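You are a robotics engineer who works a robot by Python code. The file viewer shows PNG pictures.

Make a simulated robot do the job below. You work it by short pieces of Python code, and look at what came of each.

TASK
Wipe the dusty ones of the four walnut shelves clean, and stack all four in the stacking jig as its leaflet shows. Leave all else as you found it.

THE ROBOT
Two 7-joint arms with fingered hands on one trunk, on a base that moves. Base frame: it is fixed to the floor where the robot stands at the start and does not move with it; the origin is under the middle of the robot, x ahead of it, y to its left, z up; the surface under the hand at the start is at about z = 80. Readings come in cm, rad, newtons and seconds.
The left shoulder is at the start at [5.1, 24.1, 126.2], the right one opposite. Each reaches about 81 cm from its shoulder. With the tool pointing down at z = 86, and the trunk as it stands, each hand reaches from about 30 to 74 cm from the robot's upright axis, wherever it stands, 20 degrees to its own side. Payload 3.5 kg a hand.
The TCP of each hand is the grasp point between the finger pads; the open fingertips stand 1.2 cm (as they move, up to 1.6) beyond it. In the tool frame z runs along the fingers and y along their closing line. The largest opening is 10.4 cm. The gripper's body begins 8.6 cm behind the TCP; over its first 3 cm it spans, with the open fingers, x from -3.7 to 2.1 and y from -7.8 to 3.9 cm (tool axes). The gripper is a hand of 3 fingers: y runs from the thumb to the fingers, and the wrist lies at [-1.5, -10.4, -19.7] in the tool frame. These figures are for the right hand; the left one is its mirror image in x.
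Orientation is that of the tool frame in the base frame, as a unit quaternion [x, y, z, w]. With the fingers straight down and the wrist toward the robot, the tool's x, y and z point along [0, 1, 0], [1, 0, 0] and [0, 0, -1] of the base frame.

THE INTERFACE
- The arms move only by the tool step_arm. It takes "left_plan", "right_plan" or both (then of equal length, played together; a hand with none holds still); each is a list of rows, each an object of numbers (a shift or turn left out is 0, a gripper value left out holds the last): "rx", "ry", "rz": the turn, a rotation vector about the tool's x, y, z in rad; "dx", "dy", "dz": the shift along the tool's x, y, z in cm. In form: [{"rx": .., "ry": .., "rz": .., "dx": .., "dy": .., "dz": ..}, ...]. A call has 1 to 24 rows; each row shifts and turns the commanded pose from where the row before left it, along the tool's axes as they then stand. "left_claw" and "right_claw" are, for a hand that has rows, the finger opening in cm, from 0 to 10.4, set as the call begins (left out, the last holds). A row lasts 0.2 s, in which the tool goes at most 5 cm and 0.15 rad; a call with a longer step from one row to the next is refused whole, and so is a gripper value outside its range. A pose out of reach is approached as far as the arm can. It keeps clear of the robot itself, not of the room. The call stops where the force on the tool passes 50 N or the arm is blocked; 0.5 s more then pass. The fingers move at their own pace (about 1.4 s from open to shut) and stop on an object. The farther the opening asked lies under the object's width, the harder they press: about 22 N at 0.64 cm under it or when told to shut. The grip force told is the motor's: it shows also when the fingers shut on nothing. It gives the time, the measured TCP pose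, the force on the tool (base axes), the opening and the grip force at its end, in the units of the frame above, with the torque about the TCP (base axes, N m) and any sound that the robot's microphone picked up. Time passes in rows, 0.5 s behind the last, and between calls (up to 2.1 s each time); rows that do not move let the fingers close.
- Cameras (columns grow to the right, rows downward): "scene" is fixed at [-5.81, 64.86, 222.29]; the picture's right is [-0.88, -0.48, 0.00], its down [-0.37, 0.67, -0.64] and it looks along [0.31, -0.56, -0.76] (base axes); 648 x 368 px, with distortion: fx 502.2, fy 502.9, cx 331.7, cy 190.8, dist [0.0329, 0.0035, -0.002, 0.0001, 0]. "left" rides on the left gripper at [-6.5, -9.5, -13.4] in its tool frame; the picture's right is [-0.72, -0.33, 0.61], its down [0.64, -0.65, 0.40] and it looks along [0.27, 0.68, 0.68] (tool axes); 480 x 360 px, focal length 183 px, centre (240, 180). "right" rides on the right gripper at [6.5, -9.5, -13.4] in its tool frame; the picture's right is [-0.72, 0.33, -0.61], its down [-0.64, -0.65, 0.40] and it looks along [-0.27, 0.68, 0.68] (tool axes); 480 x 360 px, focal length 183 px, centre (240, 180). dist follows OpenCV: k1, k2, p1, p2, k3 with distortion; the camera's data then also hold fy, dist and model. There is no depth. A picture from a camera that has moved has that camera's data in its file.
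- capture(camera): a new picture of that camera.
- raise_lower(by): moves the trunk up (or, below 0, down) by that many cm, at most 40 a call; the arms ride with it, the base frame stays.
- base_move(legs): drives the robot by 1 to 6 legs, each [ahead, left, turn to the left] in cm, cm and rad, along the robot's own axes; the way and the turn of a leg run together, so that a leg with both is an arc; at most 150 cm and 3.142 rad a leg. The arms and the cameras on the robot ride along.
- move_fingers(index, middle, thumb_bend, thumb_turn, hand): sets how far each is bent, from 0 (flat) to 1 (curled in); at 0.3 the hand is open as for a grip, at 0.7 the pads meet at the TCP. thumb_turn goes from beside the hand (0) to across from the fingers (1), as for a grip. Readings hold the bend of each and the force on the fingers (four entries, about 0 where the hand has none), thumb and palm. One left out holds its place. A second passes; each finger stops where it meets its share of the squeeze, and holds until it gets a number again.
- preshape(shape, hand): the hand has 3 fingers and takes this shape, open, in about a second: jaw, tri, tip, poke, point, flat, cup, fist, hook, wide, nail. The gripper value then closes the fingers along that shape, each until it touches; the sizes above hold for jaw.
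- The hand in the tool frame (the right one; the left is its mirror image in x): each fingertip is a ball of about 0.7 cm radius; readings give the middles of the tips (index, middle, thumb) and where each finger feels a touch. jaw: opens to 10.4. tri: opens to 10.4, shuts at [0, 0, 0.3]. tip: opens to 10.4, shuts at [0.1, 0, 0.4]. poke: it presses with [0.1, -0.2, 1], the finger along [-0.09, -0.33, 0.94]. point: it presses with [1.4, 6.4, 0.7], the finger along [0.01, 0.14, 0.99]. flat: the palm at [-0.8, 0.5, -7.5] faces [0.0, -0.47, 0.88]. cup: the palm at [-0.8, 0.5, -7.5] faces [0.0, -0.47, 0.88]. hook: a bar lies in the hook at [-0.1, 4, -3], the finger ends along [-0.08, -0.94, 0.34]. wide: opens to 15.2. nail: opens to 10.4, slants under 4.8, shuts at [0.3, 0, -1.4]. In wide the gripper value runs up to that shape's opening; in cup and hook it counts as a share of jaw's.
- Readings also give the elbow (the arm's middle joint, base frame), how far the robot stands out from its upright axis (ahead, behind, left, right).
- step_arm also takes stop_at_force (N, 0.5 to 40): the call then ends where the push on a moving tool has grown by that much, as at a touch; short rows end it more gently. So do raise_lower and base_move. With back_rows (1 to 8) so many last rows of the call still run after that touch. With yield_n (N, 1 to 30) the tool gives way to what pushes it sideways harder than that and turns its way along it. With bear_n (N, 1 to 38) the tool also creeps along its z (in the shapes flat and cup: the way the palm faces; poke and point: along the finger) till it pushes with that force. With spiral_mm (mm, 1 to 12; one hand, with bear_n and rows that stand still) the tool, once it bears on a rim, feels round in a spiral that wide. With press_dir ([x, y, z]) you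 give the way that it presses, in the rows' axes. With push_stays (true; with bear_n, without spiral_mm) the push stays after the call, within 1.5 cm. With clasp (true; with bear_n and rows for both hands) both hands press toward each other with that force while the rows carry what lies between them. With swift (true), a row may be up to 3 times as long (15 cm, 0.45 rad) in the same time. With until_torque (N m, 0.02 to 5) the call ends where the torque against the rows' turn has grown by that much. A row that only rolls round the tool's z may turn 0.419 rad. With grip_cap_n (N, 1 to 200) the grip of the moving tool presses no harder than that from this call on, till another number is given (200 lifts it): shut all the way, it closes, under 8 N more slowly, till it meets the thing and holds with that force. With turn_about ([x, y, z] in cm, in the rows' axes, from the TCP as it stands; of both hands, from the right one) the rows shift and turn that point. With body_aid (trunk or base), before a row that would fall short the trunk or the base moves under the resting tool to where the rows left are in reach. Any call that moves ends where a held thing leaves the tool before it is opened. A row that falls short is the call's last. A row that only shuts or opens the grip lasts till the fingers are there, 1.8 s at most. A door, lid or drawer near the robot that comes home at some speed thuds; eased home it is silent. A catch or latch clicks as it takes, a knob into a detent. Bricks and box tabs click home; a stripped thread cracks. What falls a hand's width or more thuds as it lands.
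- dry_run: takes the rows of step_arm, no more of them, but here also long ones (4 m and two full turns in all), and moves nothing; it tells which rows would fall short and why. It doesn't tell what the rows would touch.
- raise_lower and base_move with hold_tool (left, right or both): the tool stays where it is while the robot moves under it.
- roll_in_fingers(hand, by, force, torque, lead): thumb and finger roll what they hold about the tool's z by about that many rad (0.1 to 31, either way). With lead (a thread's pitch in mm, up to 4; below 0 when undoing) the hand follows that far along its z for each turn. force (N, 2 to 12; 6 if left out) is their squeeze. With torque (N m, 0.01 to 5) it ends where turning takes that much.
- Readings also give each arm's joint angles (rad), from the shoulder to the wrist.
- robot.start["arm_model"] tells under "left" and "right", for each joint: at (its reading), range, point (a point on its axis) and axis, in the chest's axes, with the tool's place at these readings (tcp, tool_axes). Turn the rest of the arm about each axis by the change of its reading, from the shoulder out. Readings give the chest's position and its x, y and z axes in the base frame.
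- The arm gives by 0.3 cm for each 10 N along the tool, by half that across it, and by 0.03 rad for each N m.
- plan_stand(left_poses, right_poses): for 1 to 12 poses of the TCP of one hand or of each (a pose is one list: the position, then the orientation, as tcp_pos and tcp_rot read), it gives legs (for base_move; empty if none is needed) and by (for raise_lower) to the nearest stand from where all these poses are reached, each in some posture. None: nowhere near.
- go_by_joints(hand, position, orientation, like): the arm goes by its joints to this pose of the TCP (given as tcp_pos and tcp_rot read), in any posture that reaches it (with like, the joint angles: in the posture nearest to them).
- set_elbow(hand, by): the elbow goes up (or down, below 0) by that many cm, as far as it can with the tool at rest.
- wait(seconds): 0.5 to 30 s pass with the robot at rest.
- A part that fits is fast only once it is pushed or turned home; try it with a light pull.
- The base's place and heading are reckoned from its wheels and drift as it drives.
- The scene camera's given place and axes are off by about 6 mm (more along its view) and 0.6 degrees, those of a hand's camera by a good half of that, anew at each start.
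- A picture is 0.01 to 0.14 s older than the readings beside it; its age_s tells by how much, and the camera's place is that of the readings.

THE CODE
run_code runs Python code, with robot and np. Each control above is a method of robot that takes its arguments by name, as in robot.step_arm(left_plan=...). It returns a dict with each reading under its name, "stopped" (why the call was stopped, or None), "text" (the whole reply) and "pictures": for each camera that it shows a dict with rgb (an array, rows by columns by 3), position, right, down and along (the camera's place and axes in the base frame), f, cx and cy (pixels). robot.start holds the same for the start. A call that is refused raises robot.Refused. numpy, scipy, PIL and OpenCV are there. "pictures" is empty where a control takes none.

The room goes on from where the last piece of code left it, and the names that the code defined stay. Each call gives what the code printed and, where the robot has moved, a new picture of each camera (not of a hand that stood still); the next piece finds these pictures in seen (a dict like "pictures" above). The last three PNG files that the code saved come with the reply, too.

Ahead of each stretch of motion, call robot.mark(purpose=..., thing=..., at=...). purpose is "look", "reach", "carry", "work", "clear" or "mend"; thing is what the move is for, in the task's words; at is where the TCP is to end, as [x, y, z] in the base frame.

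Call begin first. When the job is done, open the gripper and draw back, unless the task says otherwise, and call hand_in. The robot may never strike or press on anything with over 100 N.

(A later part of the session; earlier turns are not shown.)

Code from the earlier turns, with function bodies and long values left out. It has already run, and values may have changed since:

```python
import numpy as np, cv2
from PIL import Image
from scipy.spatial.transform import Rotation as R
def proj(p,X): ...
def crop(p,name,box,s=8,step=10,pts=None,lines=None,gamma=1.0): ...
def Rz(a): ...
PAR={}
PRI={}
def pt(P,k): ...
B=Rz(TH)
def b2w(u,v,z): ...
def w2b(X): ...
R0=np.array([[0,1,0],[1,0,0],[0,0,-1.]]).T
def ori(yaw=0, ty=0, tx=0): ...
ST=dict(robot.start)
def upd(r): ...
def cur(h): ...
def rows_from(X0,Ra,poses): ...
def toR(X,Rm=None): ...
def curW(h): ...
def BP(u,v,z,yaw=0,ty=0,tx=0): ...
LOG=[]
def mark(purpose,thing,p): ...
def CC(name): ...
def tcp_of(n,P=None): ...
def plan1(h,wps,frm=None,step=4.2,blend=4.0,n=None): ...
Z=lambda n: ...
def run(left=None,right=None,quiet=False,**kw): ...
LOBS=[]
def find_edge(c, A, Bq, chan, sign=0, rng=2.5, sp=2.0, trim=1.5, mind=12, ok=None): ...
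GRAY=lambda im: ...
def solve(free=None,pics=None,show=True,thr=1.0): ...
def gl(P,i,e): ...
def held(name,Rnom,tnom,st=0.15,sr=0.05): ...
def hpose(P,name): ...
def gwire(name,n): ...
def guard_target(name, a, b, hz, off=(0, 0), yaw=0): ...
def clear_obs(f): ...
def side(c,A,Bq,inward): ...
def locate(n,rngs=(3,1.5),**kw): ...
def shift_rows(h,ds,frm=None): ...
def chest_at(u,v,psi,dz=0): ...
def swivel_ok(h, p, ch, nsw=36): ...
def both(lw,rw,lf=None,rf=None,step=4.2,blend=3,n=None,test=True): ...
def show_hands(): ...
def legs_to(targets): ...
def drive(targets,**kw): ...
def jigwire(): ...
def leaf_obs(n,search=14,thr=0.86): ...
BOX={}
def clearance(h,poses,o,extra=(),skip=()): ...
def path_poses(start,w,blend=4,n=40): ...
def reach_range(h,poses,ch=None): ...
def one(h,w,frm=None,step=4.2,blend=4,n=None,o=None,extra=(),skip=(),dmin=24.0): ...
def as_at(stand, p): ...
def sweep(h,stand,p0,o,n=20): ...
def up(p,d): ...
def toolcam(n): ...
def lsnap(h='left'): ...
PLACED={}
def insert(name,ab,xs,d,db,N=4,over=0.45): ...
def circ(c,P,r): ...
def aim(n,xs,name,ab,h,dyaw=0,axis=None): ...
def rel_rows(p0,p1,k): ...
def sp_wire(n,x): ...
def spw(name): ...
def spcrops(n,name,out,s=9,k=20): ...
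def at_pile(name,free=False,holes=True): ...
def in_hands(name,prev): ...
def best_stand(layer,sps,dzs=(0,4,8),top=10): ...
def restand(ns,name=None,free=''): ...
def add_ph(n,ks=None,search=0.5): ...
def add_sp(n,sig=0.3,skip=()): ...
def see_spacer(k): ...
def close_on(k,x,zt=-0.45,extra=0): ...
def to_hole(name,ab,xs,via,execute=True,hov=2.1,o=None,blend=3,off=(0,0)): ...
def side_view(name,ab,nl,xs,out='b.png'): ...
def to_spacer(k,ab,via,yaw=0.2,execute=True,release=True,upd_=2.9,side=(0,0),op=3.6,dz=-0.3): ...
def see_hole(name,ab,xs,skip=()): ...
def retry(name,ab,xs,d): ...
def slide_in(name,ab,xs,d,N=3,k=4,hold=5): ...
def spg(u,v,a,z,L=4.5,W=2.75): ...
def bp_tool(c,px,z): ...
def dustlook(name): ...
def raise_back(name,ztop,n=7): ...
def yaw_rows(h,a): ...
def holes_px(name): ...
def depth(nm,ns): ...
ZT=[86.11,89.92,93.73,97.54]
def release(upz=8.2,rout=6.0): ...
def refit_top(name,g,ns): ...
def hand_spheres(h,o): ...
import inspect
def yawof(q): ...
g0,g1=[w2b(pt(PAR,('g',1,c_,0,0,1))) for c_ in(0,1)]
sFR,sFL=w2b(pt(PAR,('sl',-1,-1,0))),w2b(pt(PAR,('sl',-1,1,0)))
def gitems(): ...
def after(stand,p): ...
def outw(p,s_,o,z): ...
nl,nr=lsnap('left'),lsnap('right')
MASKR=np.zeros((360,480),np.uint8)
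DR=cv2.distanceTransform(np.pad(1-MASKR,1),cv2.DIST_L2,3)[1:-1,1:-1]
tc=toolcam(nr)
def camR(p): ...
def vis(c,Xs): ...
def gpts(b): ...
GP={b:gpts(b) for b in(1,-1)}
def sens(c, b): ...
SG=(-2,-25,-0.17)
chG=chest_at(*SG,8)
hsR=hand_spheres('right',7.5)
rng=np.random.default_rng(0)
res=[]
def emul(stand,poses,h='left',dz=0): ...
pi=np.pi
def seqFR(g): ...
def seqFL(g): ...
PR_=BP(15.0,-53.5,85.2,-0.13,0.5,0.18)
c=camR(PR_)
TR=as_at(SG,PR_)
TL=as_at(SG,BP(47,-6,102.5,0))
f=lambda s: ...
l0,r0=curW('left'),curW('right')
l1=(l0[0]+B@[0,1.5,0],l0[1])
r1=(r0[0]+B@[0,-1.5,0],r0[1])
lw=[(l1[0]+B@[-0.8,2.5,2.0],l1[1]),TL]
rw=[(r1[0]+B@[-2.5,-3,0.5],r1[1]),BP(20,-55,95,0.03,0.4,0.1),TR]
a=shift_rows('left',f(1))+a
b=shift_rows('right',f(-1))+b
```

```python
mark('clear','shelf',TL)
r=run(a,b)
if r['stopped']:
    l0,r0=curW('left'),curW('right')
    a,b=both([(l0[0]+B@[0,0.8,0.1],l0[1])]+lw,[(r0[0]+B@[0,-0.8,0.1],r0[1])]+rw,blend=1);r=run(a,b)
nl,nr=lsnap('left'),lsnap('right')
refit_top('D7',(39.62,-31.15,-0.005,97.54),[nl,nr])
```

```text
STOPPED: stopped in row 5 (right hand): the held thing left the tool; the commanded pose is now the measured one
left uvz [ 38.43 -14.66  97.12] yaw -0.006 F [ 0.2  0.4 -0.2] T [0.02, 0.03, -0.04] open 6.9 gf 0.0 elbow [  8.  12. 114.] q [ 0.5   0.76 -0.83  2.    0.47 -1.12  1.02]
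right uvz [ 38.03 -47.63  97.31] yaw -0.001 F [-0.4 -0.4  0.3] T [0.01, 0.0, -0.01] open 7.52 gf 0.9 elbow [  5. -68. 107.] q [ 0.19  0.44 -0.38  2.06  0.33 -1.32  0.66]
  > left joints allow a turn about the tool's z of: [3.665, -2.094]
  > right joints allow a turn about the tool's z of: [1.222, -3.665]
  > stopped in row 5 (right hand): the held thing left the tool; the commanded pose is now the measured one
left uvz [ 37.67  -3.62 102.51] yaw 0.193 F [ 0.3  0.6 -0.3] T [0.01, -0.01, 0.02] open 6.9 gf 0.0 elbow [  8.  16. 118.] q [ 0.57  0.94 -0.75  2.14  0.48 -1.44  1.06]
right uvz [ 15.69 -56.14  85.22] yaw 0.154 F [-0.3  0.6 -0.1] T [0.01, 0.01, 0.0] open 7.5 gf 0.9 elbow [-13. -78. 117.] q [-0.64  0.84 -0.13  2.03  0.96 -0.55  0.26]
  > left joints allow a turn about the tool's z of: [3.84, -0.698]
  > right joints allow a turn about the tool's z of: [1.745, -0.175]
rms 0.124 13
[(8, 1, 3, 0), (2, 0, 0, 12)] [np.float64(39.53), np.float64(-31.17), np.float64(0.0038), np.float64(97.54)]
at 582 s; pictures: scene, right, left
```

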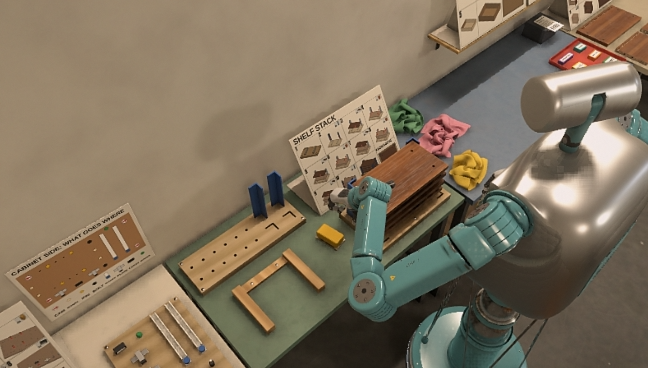

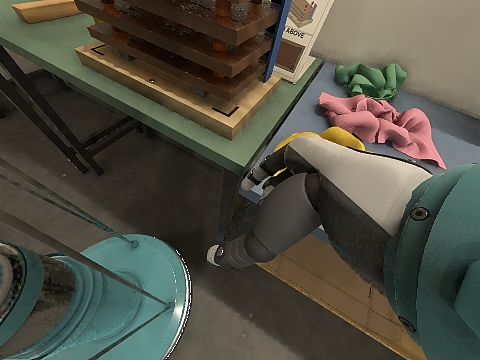

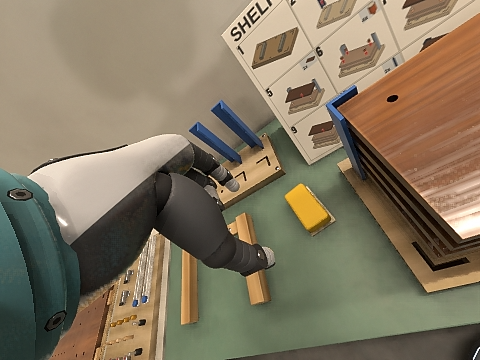

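```python
crop(CC(nr),'a.png',(60,0,310,150),s=5,step=0,gamma=0.7)
```

```text
at 582 s; pictures: a.png
```

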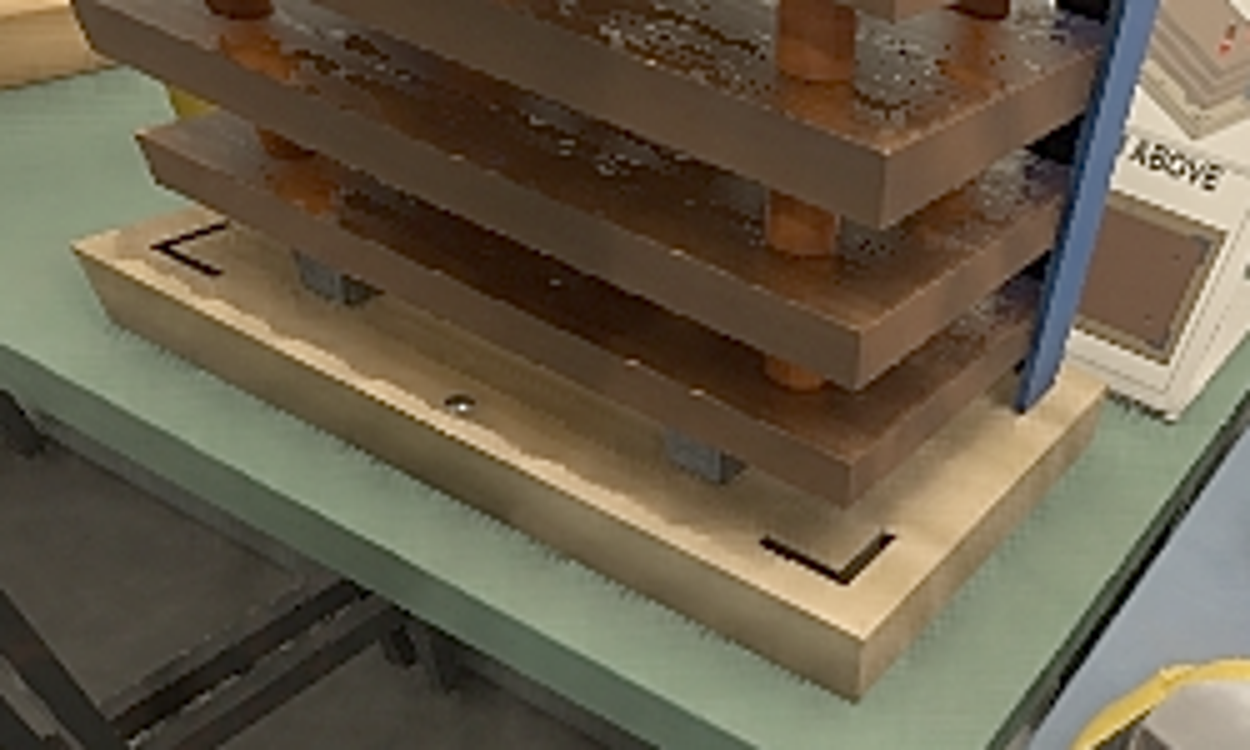

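```python
mark('reach','corner guard',BP(g1[0]-0.2,g1[1]+1.65,97.65,0))
r=upd(robot.preshape(shape='jaw',hand='left'));LOG.append(r)
r=drive([SG])
ns=[lsnap('left'),lsnap('right')];print(ns)
restand(ns[:1],'D7')
```

```text
[[3.93, 7.05, -0.2]] -> (array([ -1.82112709, -24.919566  ]), np.float64(-0.18043519596567997))
left uvz [ 46.84  -6.08 102.54] yaw -0.003 F [ 0.5  0.2 -0.2] T [0.01, 0.01, 0.0] open 10.31 gf 0.0 elbow [ 21.  19. 119.] q [ 0.57  0.94 -0.75  2.14  0.48 -1.44  1.06]
right uvz [ 14.96 -53.34  85.14] yaw -0.041 F [0.3 0.  0.2] T [0.0, 0.0, 0.0] open 7.5 gf 1.0 elbow [-17. -69. 117.] q [-0.65  0.84 -0.13  2.03  0.97 -0.55  0.26]
['L250', 'R251']
rms 0.231 20
   L250 ('lm', 19) [ 1.  -0.4]
[19, 1, 0, 0] (array([ -1.90590821, -25.04361655]), np.float64(-0.1785075071843069)) [array([ 46.69,  -6.08, 102.54])]
at 585 s; pictures: scene, right, left
```

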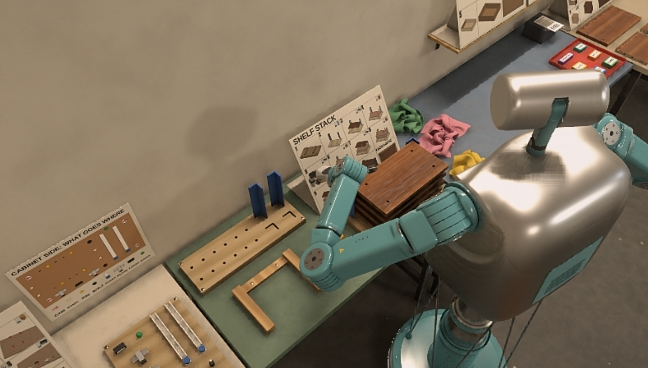

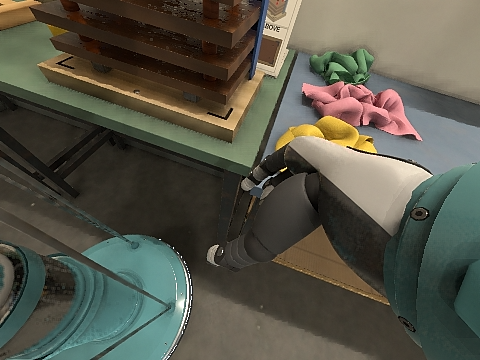

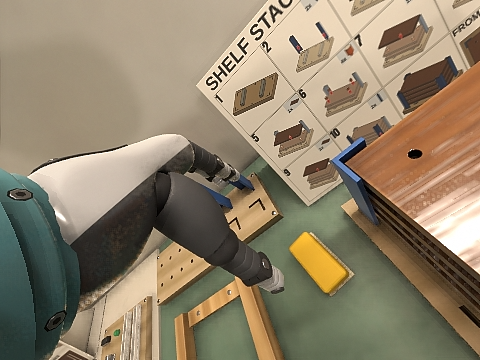

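```python
locate('R251',rngs=(3,1.5),slots=((-1,1),(-1,-1)),bear=False);solve('R251_p',['R251'])
crop(CC('R251'),'a.png',(30,40,270,150),s=6,step=0,gamma=0.7,lines=jigwire())
HV=BP(g1[0]-0.2,g1[1]+1.65,100.1,-0.004)
w=[BP(62,-1,101.6,0),HV]
rows=one('left',w,o=2.6,n=8);print(clearance('left',[up(HV,-z) for z in(0,1,2.4)],2.2,skip=('rack1',)),clearance('left',path_poses(curW('left'),w,4)[:15],10.4))
print(ST['left_fingertips'])
```

```text
R251 {'sl': 27, 'jc': 36} tcp [ 14.9  -53.45  85.12]
rms 0.079 10
left 8 rows; reach (np.float64(34.5), np.float64(54.3)) clear (np.float64(0.85), 'rack10', 35, 0)
(np.float64(2.86), 'wall', 2, 11) (np.float64(5.14), 'rack11', 14, 6)
[[-0.6, 5.48, 0.36], [1.04, 5.91, 0.45], [0.01, -6.02, 0.11]]
at 585 s; pictures: scene, a.png
```

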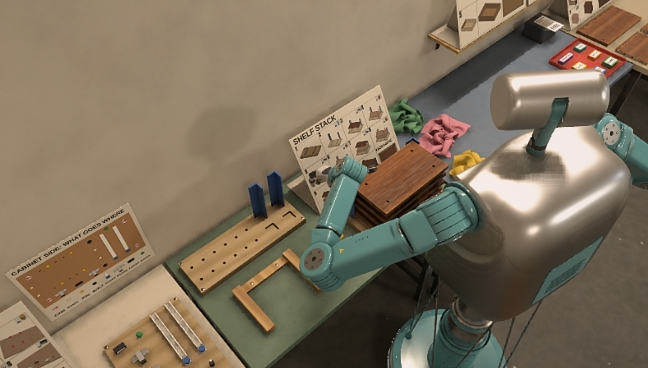

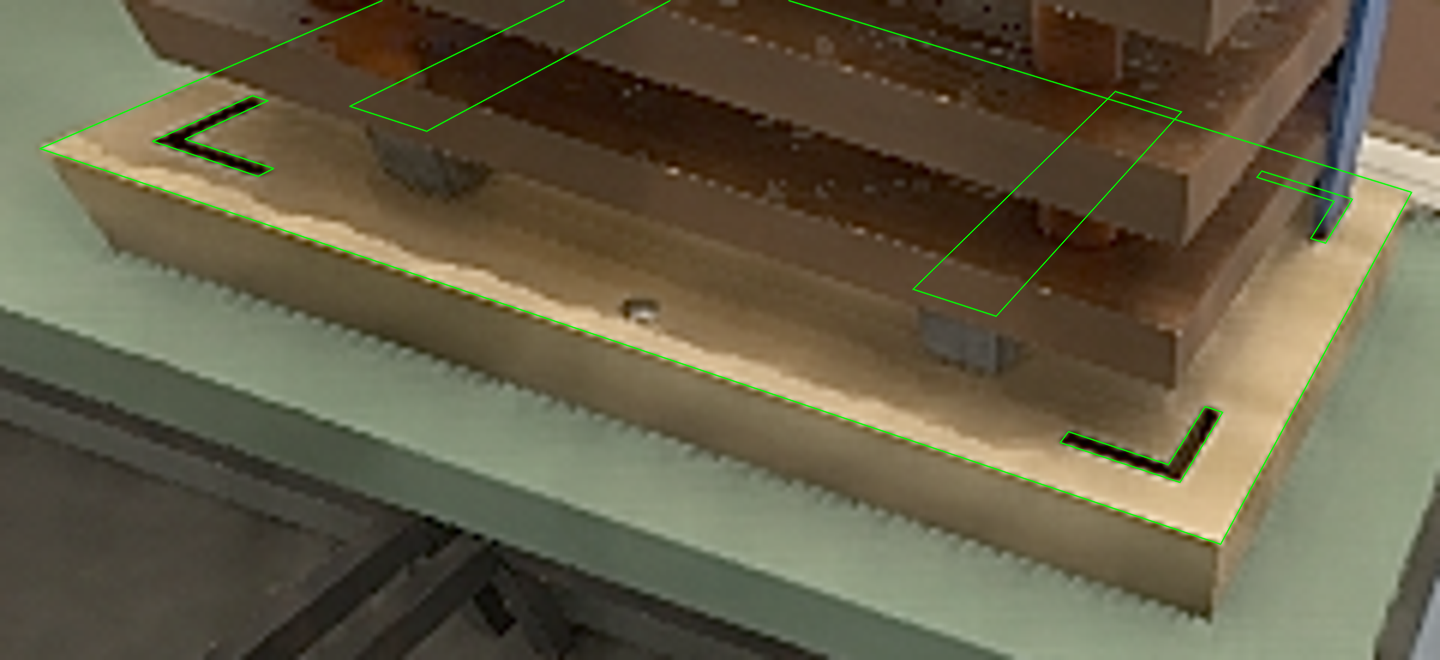

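```python
mark('reach','corner guard',up(HV,-2.45))
r=run(left=rows,left_claw=2.2,grip_cap_n=8);show_hands()
n=lsnap()
for s_ in(10,5): k=leaf_obs(n,s_);solve(n+'_p',[n],show=s_==5)
print(k,w2b(tcp_of(n)[0]))
def rack_guard(name,n,col):
    X,Rm=tcp_of(n);Q=Rz(PAR['pb_a']);held(name,Rm.T@Q,Rm.T@(pt(PAR,('g',1,col,0,0,1))-X),0.15,0.01)
rack_guard('F0',n,1);print(hpose(PAR,'F0')[0])
q=proj(CC(n),pt(PAR,('hg','F0',n,3,0.2)))[0].astype(int)
crop(CC(n),'a.png',(q[0]-50,q[1]-45,q[0]+70,q[1]+55),s=9,step=0,gamma=0.7,lines=gwire('F0',n))
```

```text
left uvz [68.18  0.15 99.76] yaw -0.004 F [ 0.6 -0.4  0.3] T [0.02, -0.01, 0.0] open 2.39 gf 0.1 elbow [ 31.   8. 120.] q [ 1.    0.57 -0.75  0.95  0.68 -0.99  0.39]
  > left joints allow a turn about the tool's z of: [0.524, -1.047]
   left [[-0.62, 1.72, 0.34], [1.12, 1.83, 0.35], [0.11, -1.79, 0.22]] [0.0, 0.1, 0.0, 0.0, 0.1, 0.0] [[-0.15, 4.33, 0.44], None, [-0.02, -4.16, 0.44]]
   right [[0.04, 4.52, 0.39], [-0.85, -0.37, -4.92], [0.02, -4.31, 0.31]] [0.0, 0.0, 0.0, 0.0, 0.1, 0.1] [[0.08, 4.49, 0.55], None, [-0.15, -4.24, 0.35]]
rms 0.14 2
2 [68.2900421   0.15578396 99.79484397]
[-1.67524366  0.20570852  1.40124524]
at 587 s; pictures: scene, left, a.png
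```

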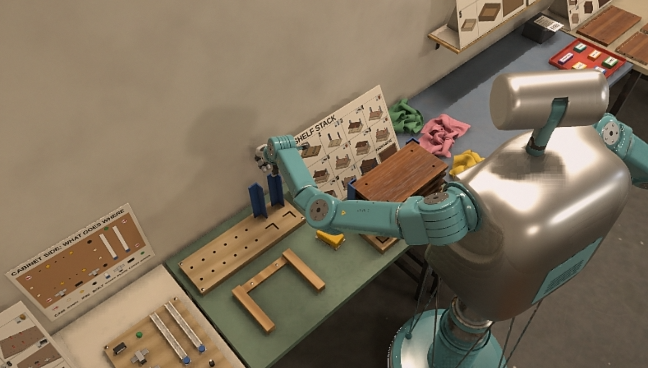

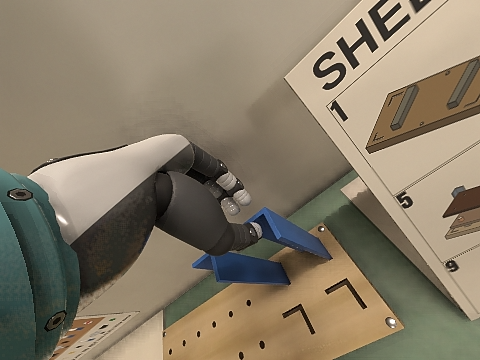

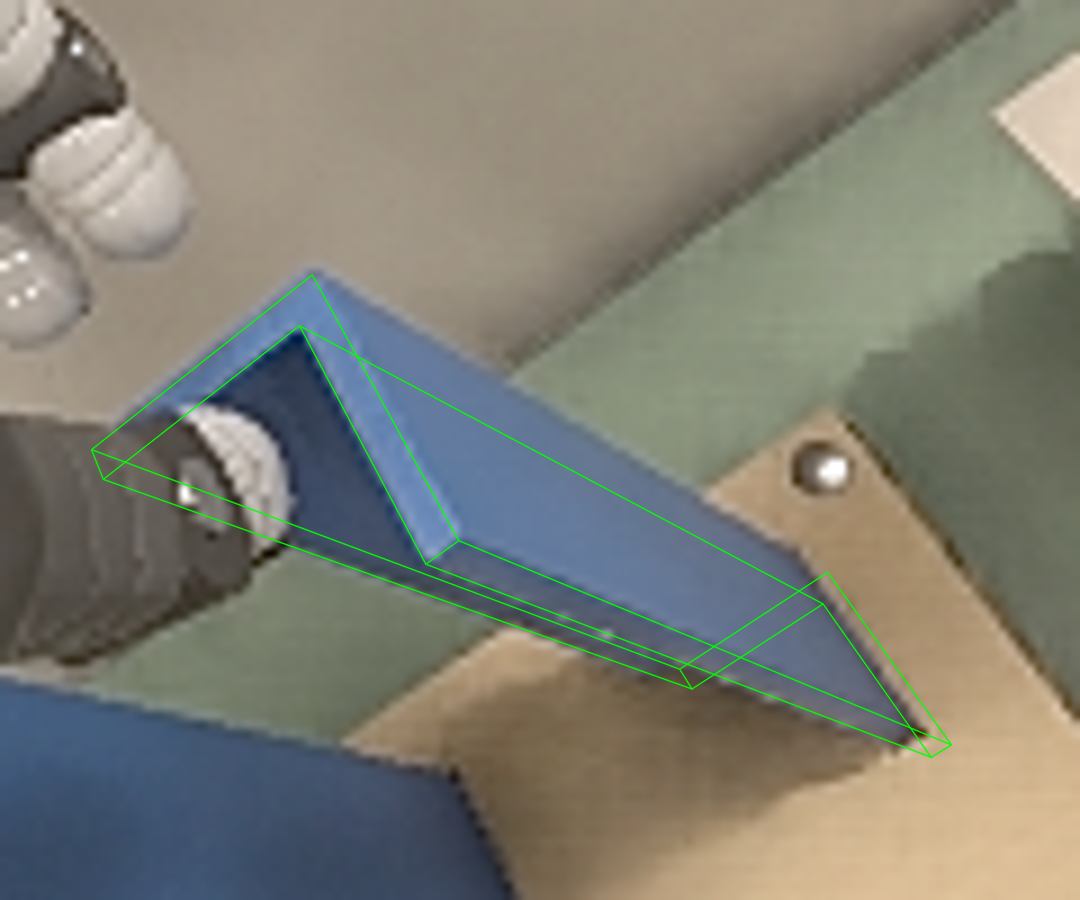

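```python
MASKL=np.zeros((360,480),np.uint8)
cv2.fillPoly(MASKL,[np.array([(0,160),(190,130),(254,188),(254,203),(238,218),(258,219),(265,228),(262,242),(215,258),(150,232),(100,360),(0,360)],np.int32)],1)
def ray_box(o,p,lo,hi):
    d=p-o;d=np.where(np.abs(d)<1e-9,1e-9,d);t0,t1=(lo-o)/d,(hi-o)/d
    a,b=np.minimum(t0,t1).max(),np.maximum(t0,t1).min();return a<b and a<1-1e-4 and b>0
def gworld(name,nl,P=None):
    P=P or PAR;X,Rm=tcp_of(nl,P);t,Q=hpose(P,name);return X+Rm@t,Rm@Q
def stack_boxes(): return [(np.array([31.4,-46.2,z-1.65]),np.array([47.6,-16.0,z+0.05])) for z in ZT]
def gedges(name,nl,n,rng=2.0,zmin=82.6,crease=True,foot=False):
    clear_obs(lambda o:o[0]==n and o[1][0]=='hg')
    c=CC(n);O,Q=gworld(name,nl);cam=Q.T@(np.array(c['position'])-O);w,t,L=PAR['g_w'],PAR['g_t'],PAR['g_L'];ep=0.02
    bx=[(np.array([-t+ep,ep,-L+ep]),np.array([-ep,w-ep,-ep])),(np.array([-w+ep,ep,-L+ep]),np.array([-ep,t-ep,-ep]))]
    V=[gl(PAR,i,0) for i in range(6)];nrm=[np.array([(V[(i+1)%6]-V[i])[1],-(V[(i+1)%6]-V[i])[0],0]) for i in range(6)]
    front=[(cam-V[i])@nrm[i]>0 for i in range(6)];M=MASKL if n[0]=='L' else MASKR;cb=w2b(np.array(c['position']))
    def seen_(p):
        if any(ray_box(cam,p,*b_) for b_ in bx): return False
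        W=O+Q@p;wb=w2b(W)
        if W[2]<zmin or any(ray_box(cb,wb,*b_) for b_ in stack_boxes()): return False
        if (W-c['position'])@c['along']<3: return False
        q=proj(c,W)[0]
        return 3<q[0]<477 and 3<q[1]<357 and not M[int(q[1]),int(q[0])]
    K=lambda i,e:('hg',name,nl,i%6,float(e));cnt=[0,0,0]
    def add(a,b,inside,sil):
        pa,pb=gl(PAR,*a[3:]),gl(PAR,*b[3:]);A,Bq=O+Q@pa,O+Q@pb
        fs=[f for f in np.linspace(0,1,9) if seen_(pa+(pb-pa)*f)]
        if len(fs)<3: return
        A2,B2=A+(Bq-A)*fs[0],A+(Bq-A)*fs[-1];Y=lambda c_:0.3*c_[0]+0.59*c_[1]+0.11*c_[2]
        if sil:
            s=side(c,A2,B2,Q@inside)
            ok=lambda c0,c1:(lambda i_,o_:i_[2]-i_[0]>8 and o_[2]-o_[0]<0 and abs(Y(i_)-Y(o_))>16)(*((c1,c0) if s>0 else (c0,c1)))
            e=find_edge(c,A2,B2,GRAY,0,rng,1.5,0.8,12,ok)
        else: e=find_edge(c,A2,B2,GRAY,0,min(rng,1.2),1.5,0.8,9,lambda c0,c1:c0[2]-c0[0]>8 and c1[2]-c1[0]>8)
        if len(e)>=2: LOBS.append((n,a,b,e,0.2 if sil else 0.3));cnt[0 if sil else 1]+=len(e)
    for i in range(6):
        f0,f1=front[i-1],front[i]
        if f0!=f1:
            j=i+1 if f1 else i-1
            if i==3: continue
            for e0 in np.arange(0,1,0.125): add(K(i,e0),K(i,e0+0.125),V[j%6]-V[i],True)
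        elif f0 and crease and i in(0,3):
            for e0 in np.arange(0,1,0.125): add(K(i,e0),K(i,e0+0.125),None,False)
        if cam[2]>0 and i not in(1,4):
            if front[i]:
                if crease: add(K(i,0),K(i+1,0),None,False)
            else:
                m=(V[i]+V[(i+1)%6])/2;behind=any(ray_box(m+0.02*(m-cam),m+3*(m-cam),*b_) for b_ in bx)
                add(K(i,0),K(i+1,0),-nrm[i],not behind)
    return cnt
def gdraw(name,nl,n,out,e=0.5,k=(60,50),s=9,extra=(),gamma=0.7):
    c=CC(n);q=proj(c,pt(PAR,('hg',name,nl,0,e)))[0].astype(int);box=(q[0]-k[0],q[1]-k[1],q[0]+k[0],q[1]+k[1])
    K=lambda i,e:pt(PAR,('hg',name,nl,i%6,e))
    im=crop(c,None,box,s=s,step=0,gamma=gamma,lines=[[K(i,e_) for i in range(7)] for e_ in(0,1)]+[[K(i,0),K(i,1)] for i in range(6)]+list(extra))
    for o in LOBS:
        if o[0]==n:
            for p in o[3]: cv2.circle(im,(int((p[0]-box[0])*s),int((p[1]-box[1])*s)),2,(255,0,0) if o[1][0]=='hg' else (255,255,0),-1)
    if out: Image.fromarray(im).save(out)
    return im
PRI['F0_t2']=(PAR['F0_t2'],0.1)
for rg in(2.0,1.3):
    k=gedges('F0',n,n,rg);solve('F0_',[n],show=rg<2)
t,Q=hpose(PAR,'F0');print(k,t.round(2),R.from_matrix(Q@R0).as_rotvec().round(3));gdraw('F0',n,n,'a.png',e=0.25);
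```

```text
rms 0.122 18
[64, 24, 0] [-1.83  0.05  1.13] [0.002 0.005 0.009]
at 587 s; pictures: a.png
```

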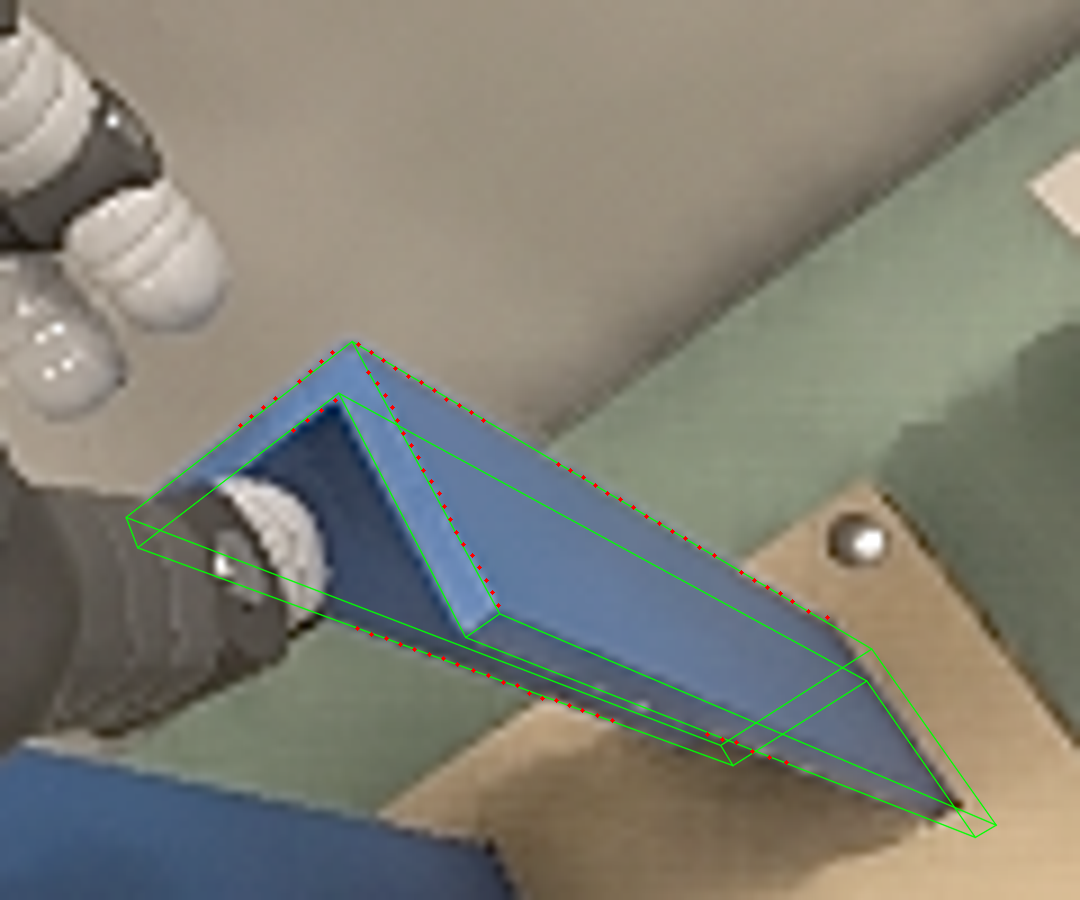

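```python
add_sp(n);solve(n+'_p',[n]) if False else None
clear_obs(lambda o:o[0]==n and o[1][0]=='hg');add_sp(n);solve(n+'_p',[n]);print(w2b(tcp_of(n)[0]).round(2))
src=inspect.getsource(gedges).replace("e=find_edge(c,A2,B2,GRAY,0,rng,1.5,0.8,12,ok)","e=find_edge(c,A2,B2,GRAY,0,rng,1.5,0.8,12,ok);q_=proj(c,[A2,B2]);t_=(q_[1]-q_[0])/np.linalg.norm(q_[1]-q_[0]);e=e+s*EB[n[0]]*np.array([-t_[1],t_[0]])")
import linecache
def redef(src,nm):
    fn=f'<{nm}{np.random.randint(1e9)}>';linecache.cache[fn]=(len(src),None,src.splitlines(True),fn);exec(compile(src,fn,'exec'),globals())
redef(src,'gedges');EB={'L':0,'R':0}
for b_ in(0,0.1,0.2,0.3):
    EB['L']=b_;rack_guard('F0',n,1);z0=PAR['F0_t2'];PRI['F0_t2']=(z0,1.0);PRI['F0_t0']=(PAR['F0_t0'],1);PRI['F0_t1']=(PAR['F0_t1'],1)
    for rg in(2.0,1.3): k=gedges('F0',n,n,rg);solve('F0_',[n],show=rg<2)
    t,Q=hpose(PAR,'F0');print(b_,round(z0,2),k,t.round(2),R.from_matrix(Q@R0).as_rotvec().round(3))
```

```text
L252 [] [(1, 2), (1, 5), (1, 1), (1, 4), (0, 5), (1, 0), (1, 3)]
L252 [] [(1, 2), (1, 5), (1, 1), (1, 4), (0, 5), (1, 0), (1, 3)]
rms 0.148 9
[68.27  0.14 99.75]
rms 0.124 26
0 1.36 [68, 24, 0] [-1.88 -0.05  0.98] [-0.007  0.009  0.011]
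rms 0.129 26
0.1 1.36 [67, 23, 0] [-1.87 -0.04  1.  ] [-0.016  0.014  0.011]
rms 0.139 26
0.2 1.36 [68, 24, 0] [-1.82  0.04  1.14] [-0.017  0.015  0.01 ]
rms 0.133 27
0.3 1.36 [69, 25, 0] [-1.75  0.17  1.35] [-0.012  0.014  0.01 ]
at 587 s; pictures: none, as the robot has not moved
```

```python
EB={'L':0.2,'R':0.15}
run(left=[dict(dx=-0.05,dy=-0.04,dz=0.8),dict(dz=0.85),dict(dz=0.5)],quiet=True)
r=run(left=Z(4),left_claw=0,grip_cap_n=8);show_hands()
def gsee_rack(name,col):
    n=lsnap();add_sp(n);leaf_obs(n,6);solve(n+'_p',[n],show=False);rack_guard(name,n,col);z0=PAR[name+'_t2'];PRI[name+'_t2']=(z0,0.04)
    for i in range(3): PRI[f'{name}_r{i}']=(0,0.03)
    for rg in(2.5,1.3): k=gedges(name,n,n,rg);solve(name+'_',[n],show=rg<2)
    t,Q=hpose(PAR,name);print(n,w2b(tcp_of(n)[0]).round(2),round(z0,2),k,t.round(2),R.from_matrix(Q@R0).as_rotvec().round(3));gdraw(name,n,n,'a.png',e=0.25);return n
n=gsee_rack('F1',1)
```

```text
left uvz [68.15  0.06 97.93] yaw -0.003 F [0.1 0.8 1.1] T [0.03, -0.05, 0.0] open 0.01 gf 7.7 elbow [ 31.   8. 120.] q [ 0.98  0.55 -0.75  0.9   0.67 -0.94  0.37]
  > left joints allow a turn about the tool's z of: [0.524, -0.873]
   left [[-0.67, 0.64, 0.41], [1.14, 0.64, 0.45], [-0.15, -1.03, 0.23]] [4.3, 3.8, 0.0, 0.1, 7.5, 0.0] [[-0.61, 0.11, 0.44], [1.15, 0.14, 0.44], [-0.13, -0.39, 0.31]]
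   right [[0.04, 4.52, 0.39], [-0.85, -0.37, -4.92], [0.02, -4.31, 0.31]] [0.1, 0.1, 0.1, 0.1, 0.0, 0.1] [[0.08, 4.49, 0.55], None, [-0.15, -4.24, 0.35]]
L253 [] [(1, 2), (1, 5), (1, 1), (1, 4), (0, 5), (1, 3)]
rms 0.077 20
L253 [68.2   0.07 97.79] -0.6 [64, 0, 0] [-1.72  0.17 -0.6 ] [-0.006  0.008 -0.003]
at 591 s; pictures: scene, left, a.png
```

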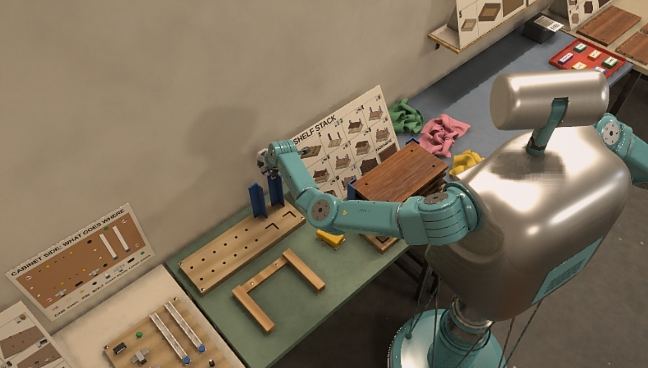

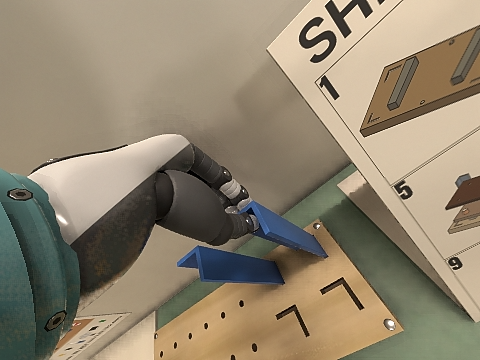

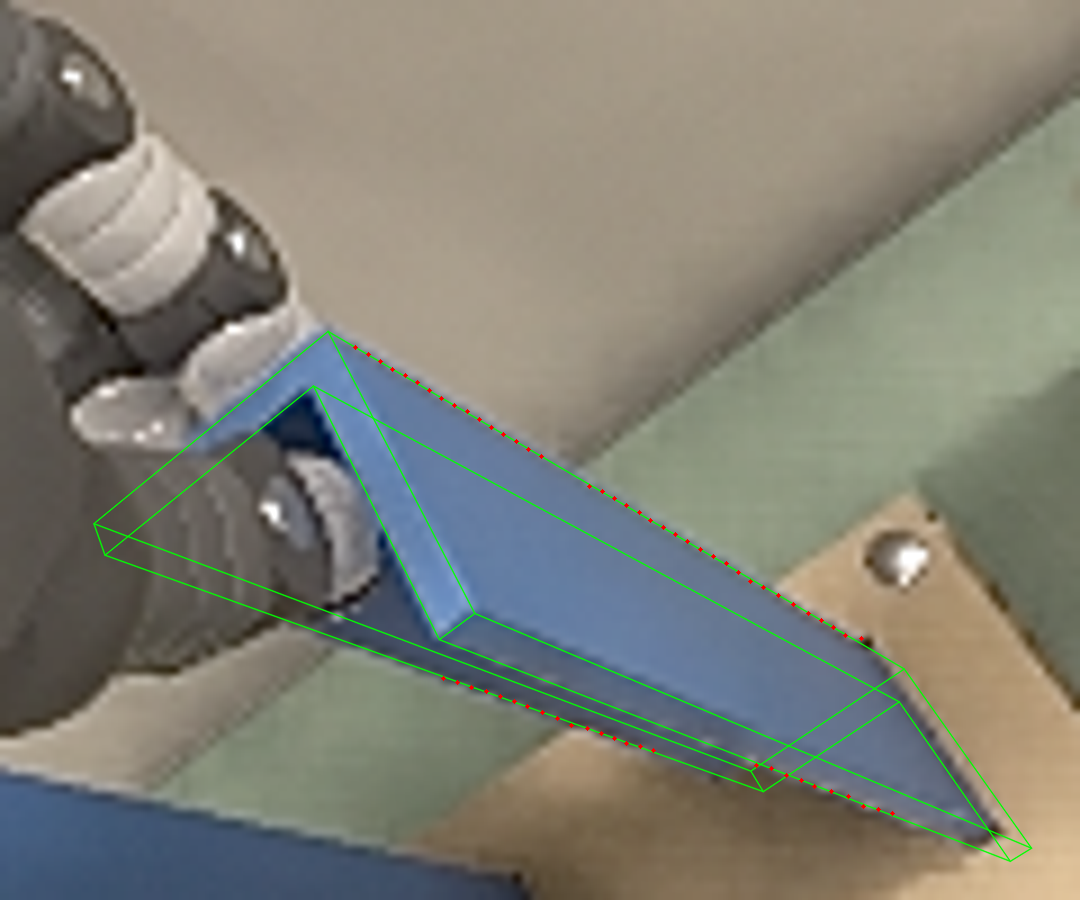

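```python
c=CC(n);q=proj(c,pt(PAR,('hg','F1',n,0,0.25)))[0].astype(int);o_=q-[60,50]
MASKL[:]=0
th=np.array([(0,430),(200,440),(300,440),(385,515),(385,580),(335,625),(190,690),(0,760)])/9+o_
cv2.fillPoly(MASKL,[np.vstack([[(0,160),(190,130),(225,190)],th,[(150,232),(100,360),(0,360)]]).round().astype(np.int32)],1)
def gsph(name):
    t,Q=hpose(PAR,name);return [np.r_[t+Q@gl(PAR,i,e),0.1] for i in(0,1,5) for e in(0,0.25,0.5,0.75,1)]
GX=gsph('F1');p0=curW('left');p1=up(p0,3.0)
PH=BP(30.0,-48.3,101.3,-pi/2)
w=[BP(65,0,102.8,-0.1),BP(50,-2,103,-0.6),BP(31,-7,102.8,-1.15),BP(26.8,-18,102.3,-1.45),BP(26.8,-42,101.8,-pi/2),PH]
ps=path_poses(p1,w,5);print(reach_range('left',ps),clearance('left',ps[3:],0.4,GX,skip=('rack1',)),clearance('left',ps[8:],0.4,GX,skip=('rack1','board','jig')))
lift=shift_rows('left',[(0,0,0.4),(0,0,0.7),(0,0,0.9),(0,0,1.0)])
rows=lift+plan1('left',w,p1,4.6,5);print(len(rows))
print(robot.dry_run(left_plan=lift+plan1('left',w,p1,4.6,5,20))['text'])
```

```text
(np.float64(24.9), np.float64(54.0)) (np.float64(0.78), 'shelf', 35, 34) (np.float64(0.78), 'shelf', 30, 34)
23
every row is in reach
left fingertips at the last pose, as now bent (base frame): [[12.3, -55.4, 100.8], [13.9, -56.0, 100.8], [13.3, -54.1, 100.9]]
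at 591 s; pictures: scene
```

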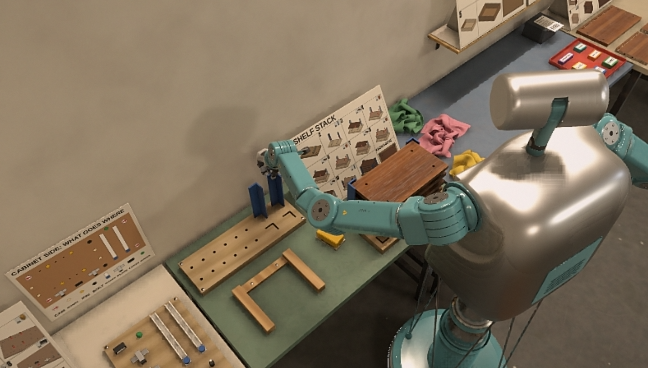

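```python
mark('carry','corner guard',BP(sFR[0]+1.8,sFR[1]+0.27,98.9,-pi/2))
r=run(left=shift_rows('left',[(0,0,0.4),(0,0,0.7),(0,0,0.9),(0,0,1.1),(-0.8,0,1.0),(-1.2,0,0.5)]));show_hands()
def gsee(name,old,n=None,rg0=3.0,st=0.15,sz=0.05,sr=0.05,draw=True):
    n=n or lsnap();t,Q=hpose(PAR,old);held(name,Q,t,st,sr);PRI[name+'_t2']=(t[2],sz)
    for rg in(rg0,2.0,1.3): k=gedges(name,n,n,rg);solve(name+'_',[n],show=rg<2)
    t,Q=hpose(PAR,name);print(n,k,'top',t.round(2),'foot',(t+Q@gl(PAR,0,1)).round(2),'rot',R.from_matrix(Q@R0).as_rotvec().round(3))
    if draw: gdraw(name,n,n,'a.png',e=0.25)
    return n
n=gsee('F2','F1')
```

```text
left uvz [ 66.19   0.32 102.41] yaw -0.003 F [-1.2 -0.5 -0.6] T [0.03, -0.06, 0.01] open 0.01 gf 7.6 elbow [ 29.  11. 121.] q [ 0.97  0.67 -0.76  1.16  0.69 -1.09  0.48]
  > left joints allow a turn about the tool's z of: [0.873, -1.222]
   left [[-0.67, 0.64, 0.41], [1.14, 0.64, 0.45], [-0.15, -1.03, 0.23]] [4.3, 3.1, 0.0, 0.0, 7.4, 0.0] [[-0.7, 0.13, 0.43], [1.1, -0.07, 0.36], [-0.1, -0.43, 0.33]]
   right [[0.04, 4.52, 0.39], [-0.85, -0.37, -4.92], [0.02, -4.31, 0.31]] [0.1, 0.0, 0.1, 0.1, 0.1, 0.1] [[0.08, 4.49, 0.55], None, [-0.15, -4.24, 0.35]]
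rms 0.099 18
L254 [73, 21, 0] top [-1.74  0.24 -0.6 ] foot [-1.28  0.27 17.39] rot [-0.002  0.026 -0.058]
at 592 s; pictures: scene, left, a.png
```

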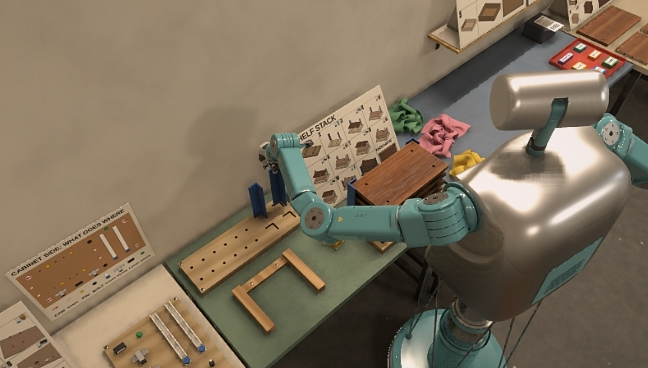

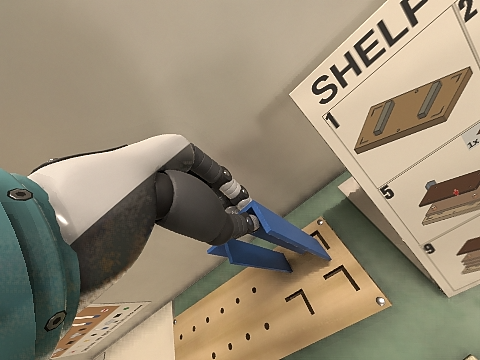

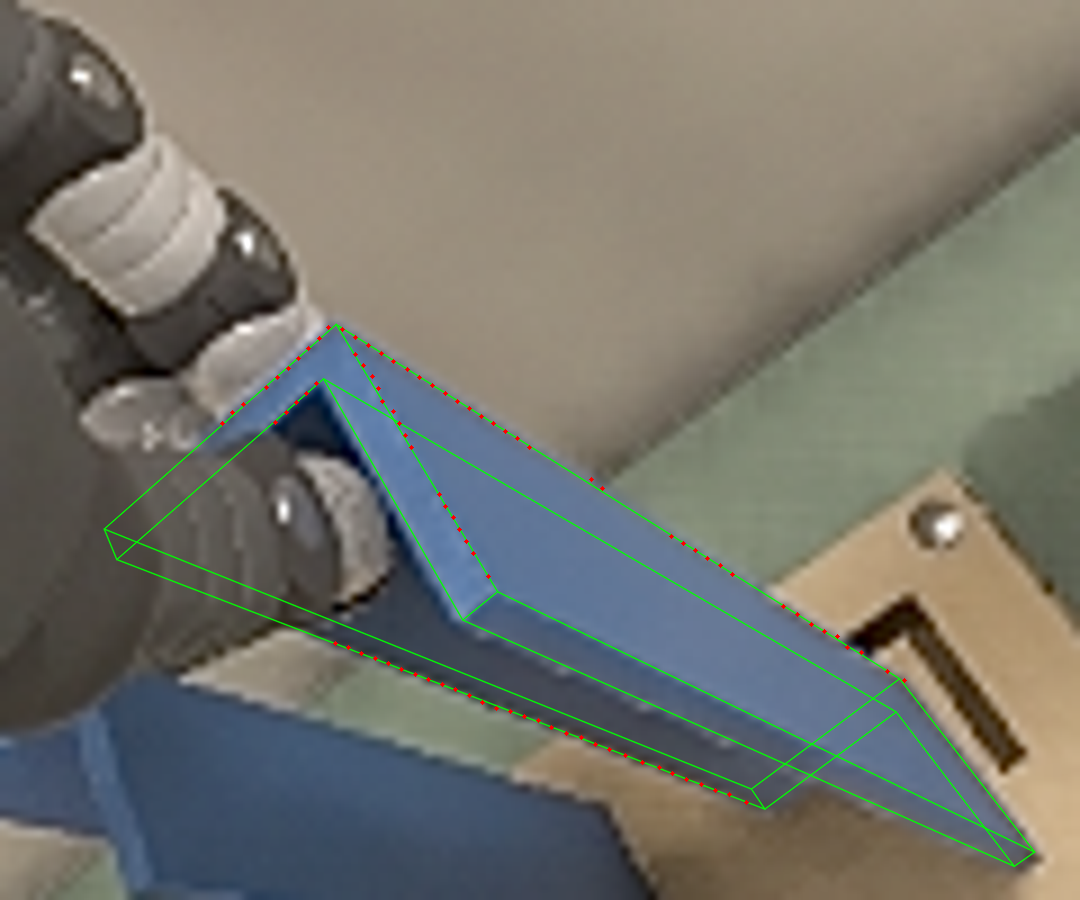

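```python
src=inspect.getsource(gedges).replace("        if cam[2]>0 and i not in(1,4):","        if foot and front[i] and i not in(1,4): add(K(i,1),K(i+1,1),np.array([0,0,1.]),True)\n        if cam[2]>0 and i not in(1,4):")
redef(src,'gedges')
for rg in(1.5,1.3): k=gedges('F2',n,n,rg,foot=True);solve('F2_',[n],show=rg<1.4)
t,Q=hpose(PAR,'F2');print(k,'top',t.round(2),'foot',(t+Q@gl(PAR,0,1)).round(2),'rot',R.from_matrix(Q@R0).as_rotvec().round(3))
GX=gsph('F2');PH=guard_target('F2',-1,-1,0.9,off=(0.9,-0.9));print(w2b(PH[0]),R.from_matrix(PH[1]@ori(-pi/2).T).as_rotvec())
p0=curW('left')
w=[BP(50,-2,103,-0.6),BP(31,-7,102.8,-1.15),BP(27,-18,102.3,-1.45),(PH[0]+B@[-4.3,5,1.0],PH[1]),(PH[0]+B@[-3.6,-0.9,0.6],PH[1]),PH]
ps=path_poses(p0,w,4);print(reach_range('left',ps),clearance('left',ps,0.4,GX,skip=('rack1',)),clearance('left',ps[:-3],0.4,GX,skip=('rack1','jig')))
rows=plan1('left',w,None,4.4,4);print(len(rows))
print(robot.dry_run(left_plan=rows[:24])['text'])
```

```text
rms 0.132 19
[85, 22, 0] top [-1.74  0.25 -0.59] foot [-1.32  0.2  17.4 ] rot [ 0.002  0.023 -0.057]
[ 31.60335363 -47.42773646 100.7854502 ] [ 0.00537767  0.02249323 -0.06148141]
(np.float64(25.1), np.float64(51.8)) (np.float64(0.77), 'jig', 39, 29) (np.float64(1.68), 'shelf', 22, 34)
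21
every row is in reach
left fingertips at the last pose, as now bent (base frame): [[14.0, -55.3, 100.5], [15.5, -56.0, 100.4], [15.1, -54.0, 100.5]]
at 592 s; pictures: scene
```

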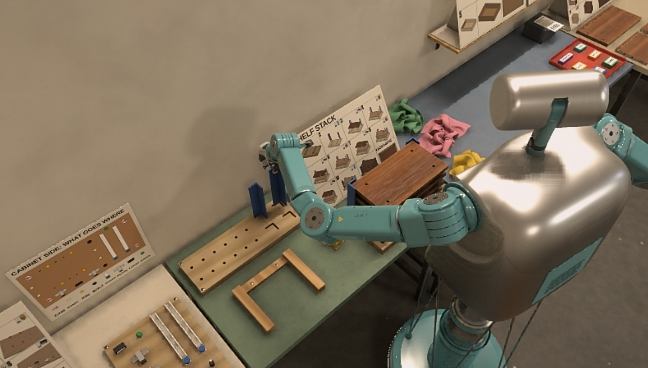

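```python
w=[BP(50,-2,103,-0.6),BP(30.5,-6,103,-1.15),BP(26.6,-16,102.6,-1.45),(PH[0]+B@[-4.5,5,1.0],PH[1]),(PH[0]+B@[-3.8,-1.0,0.6],PH[1]),PH]
ps=path_poses(p0,w,4);print(reach_range('left',ps),clearance('left',ps[:-3],0.4,GX,skip=('rack1','jig')))
rows=plan1('left',w,None,4.2,4);print(len(rows));assert len(rows)<=24 and robot.dry_run(left_plan=rows)['text'].startswith('every')
for k in('rack10','rack11'): BOX.pop(k)
r=run(left=rows);show_hands()
nl=gsee('F3','F2',draw=False);nr=lsnap('right')
locate(nl,slots=((-1,-1),),bear=False);locate(nr,slots=((-1,1),),bear=False)
gdraw('F3',nl,nl,'a.png',e=0.5,extra=jigwire());gdraw('F3',nl,nr,'b.png',e=0.75,k=(45,45),s=10,extra=jigwire());
```

```text
(np.float64(24.5), np.float64(51.8)) (np.float64(1.91), 'sponge', 7, 39)
22
left uvz [ 31.56 -47.73 100.77] yaw -1.636 F [-0.   0.3 -0.4] T [0.01, -0.01, 0.0] open 0.01 gf 8.9 elbow [ 29. -10. 117.] q [ 0.97 -0.03 -1.25  1.44  1.01 -1.13 -0.18]
  > left joints allow a turn about the tool's z of: [1.047, -1.396]
   left [[-0.67, 0.64, 0.41], [1.09, 0.43, 0.4], [-0.15, -1.03, 0.23]] [4.5, 2.9, 0.0, 0.1, 7.3, 0.1] [[-0.71, 0.11, 0.35], [1.01, 0.03, 0.45], [-0.17, -0.4, 0.3]]
   right [[0.04, 4.52, 0.39], [-0.85, -0.37, -4.92], [0.02, -4.31, 0.31]] [0.0, 0.0, 0.1, 0.0, 0.0, 0.1] [[0.08, 4.49, 0.55], None, [-0.15, -4.24, 0.35]]
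rms 0.087 12
L255 [46, 17, 0] top [-1.74  0.22 -0.62] foot [-1.16  0.21 17.37] rot [-0.     0.032 -0.068]
L255 {'jc': 20} tcp [ 31.71 -47.68 100.83]
R256 {'sl': 7, 'jc': 13} tcp [ 14.99 -53.45  85.16]
at 597 s; pictures: scene, left, a.png, b.png
```

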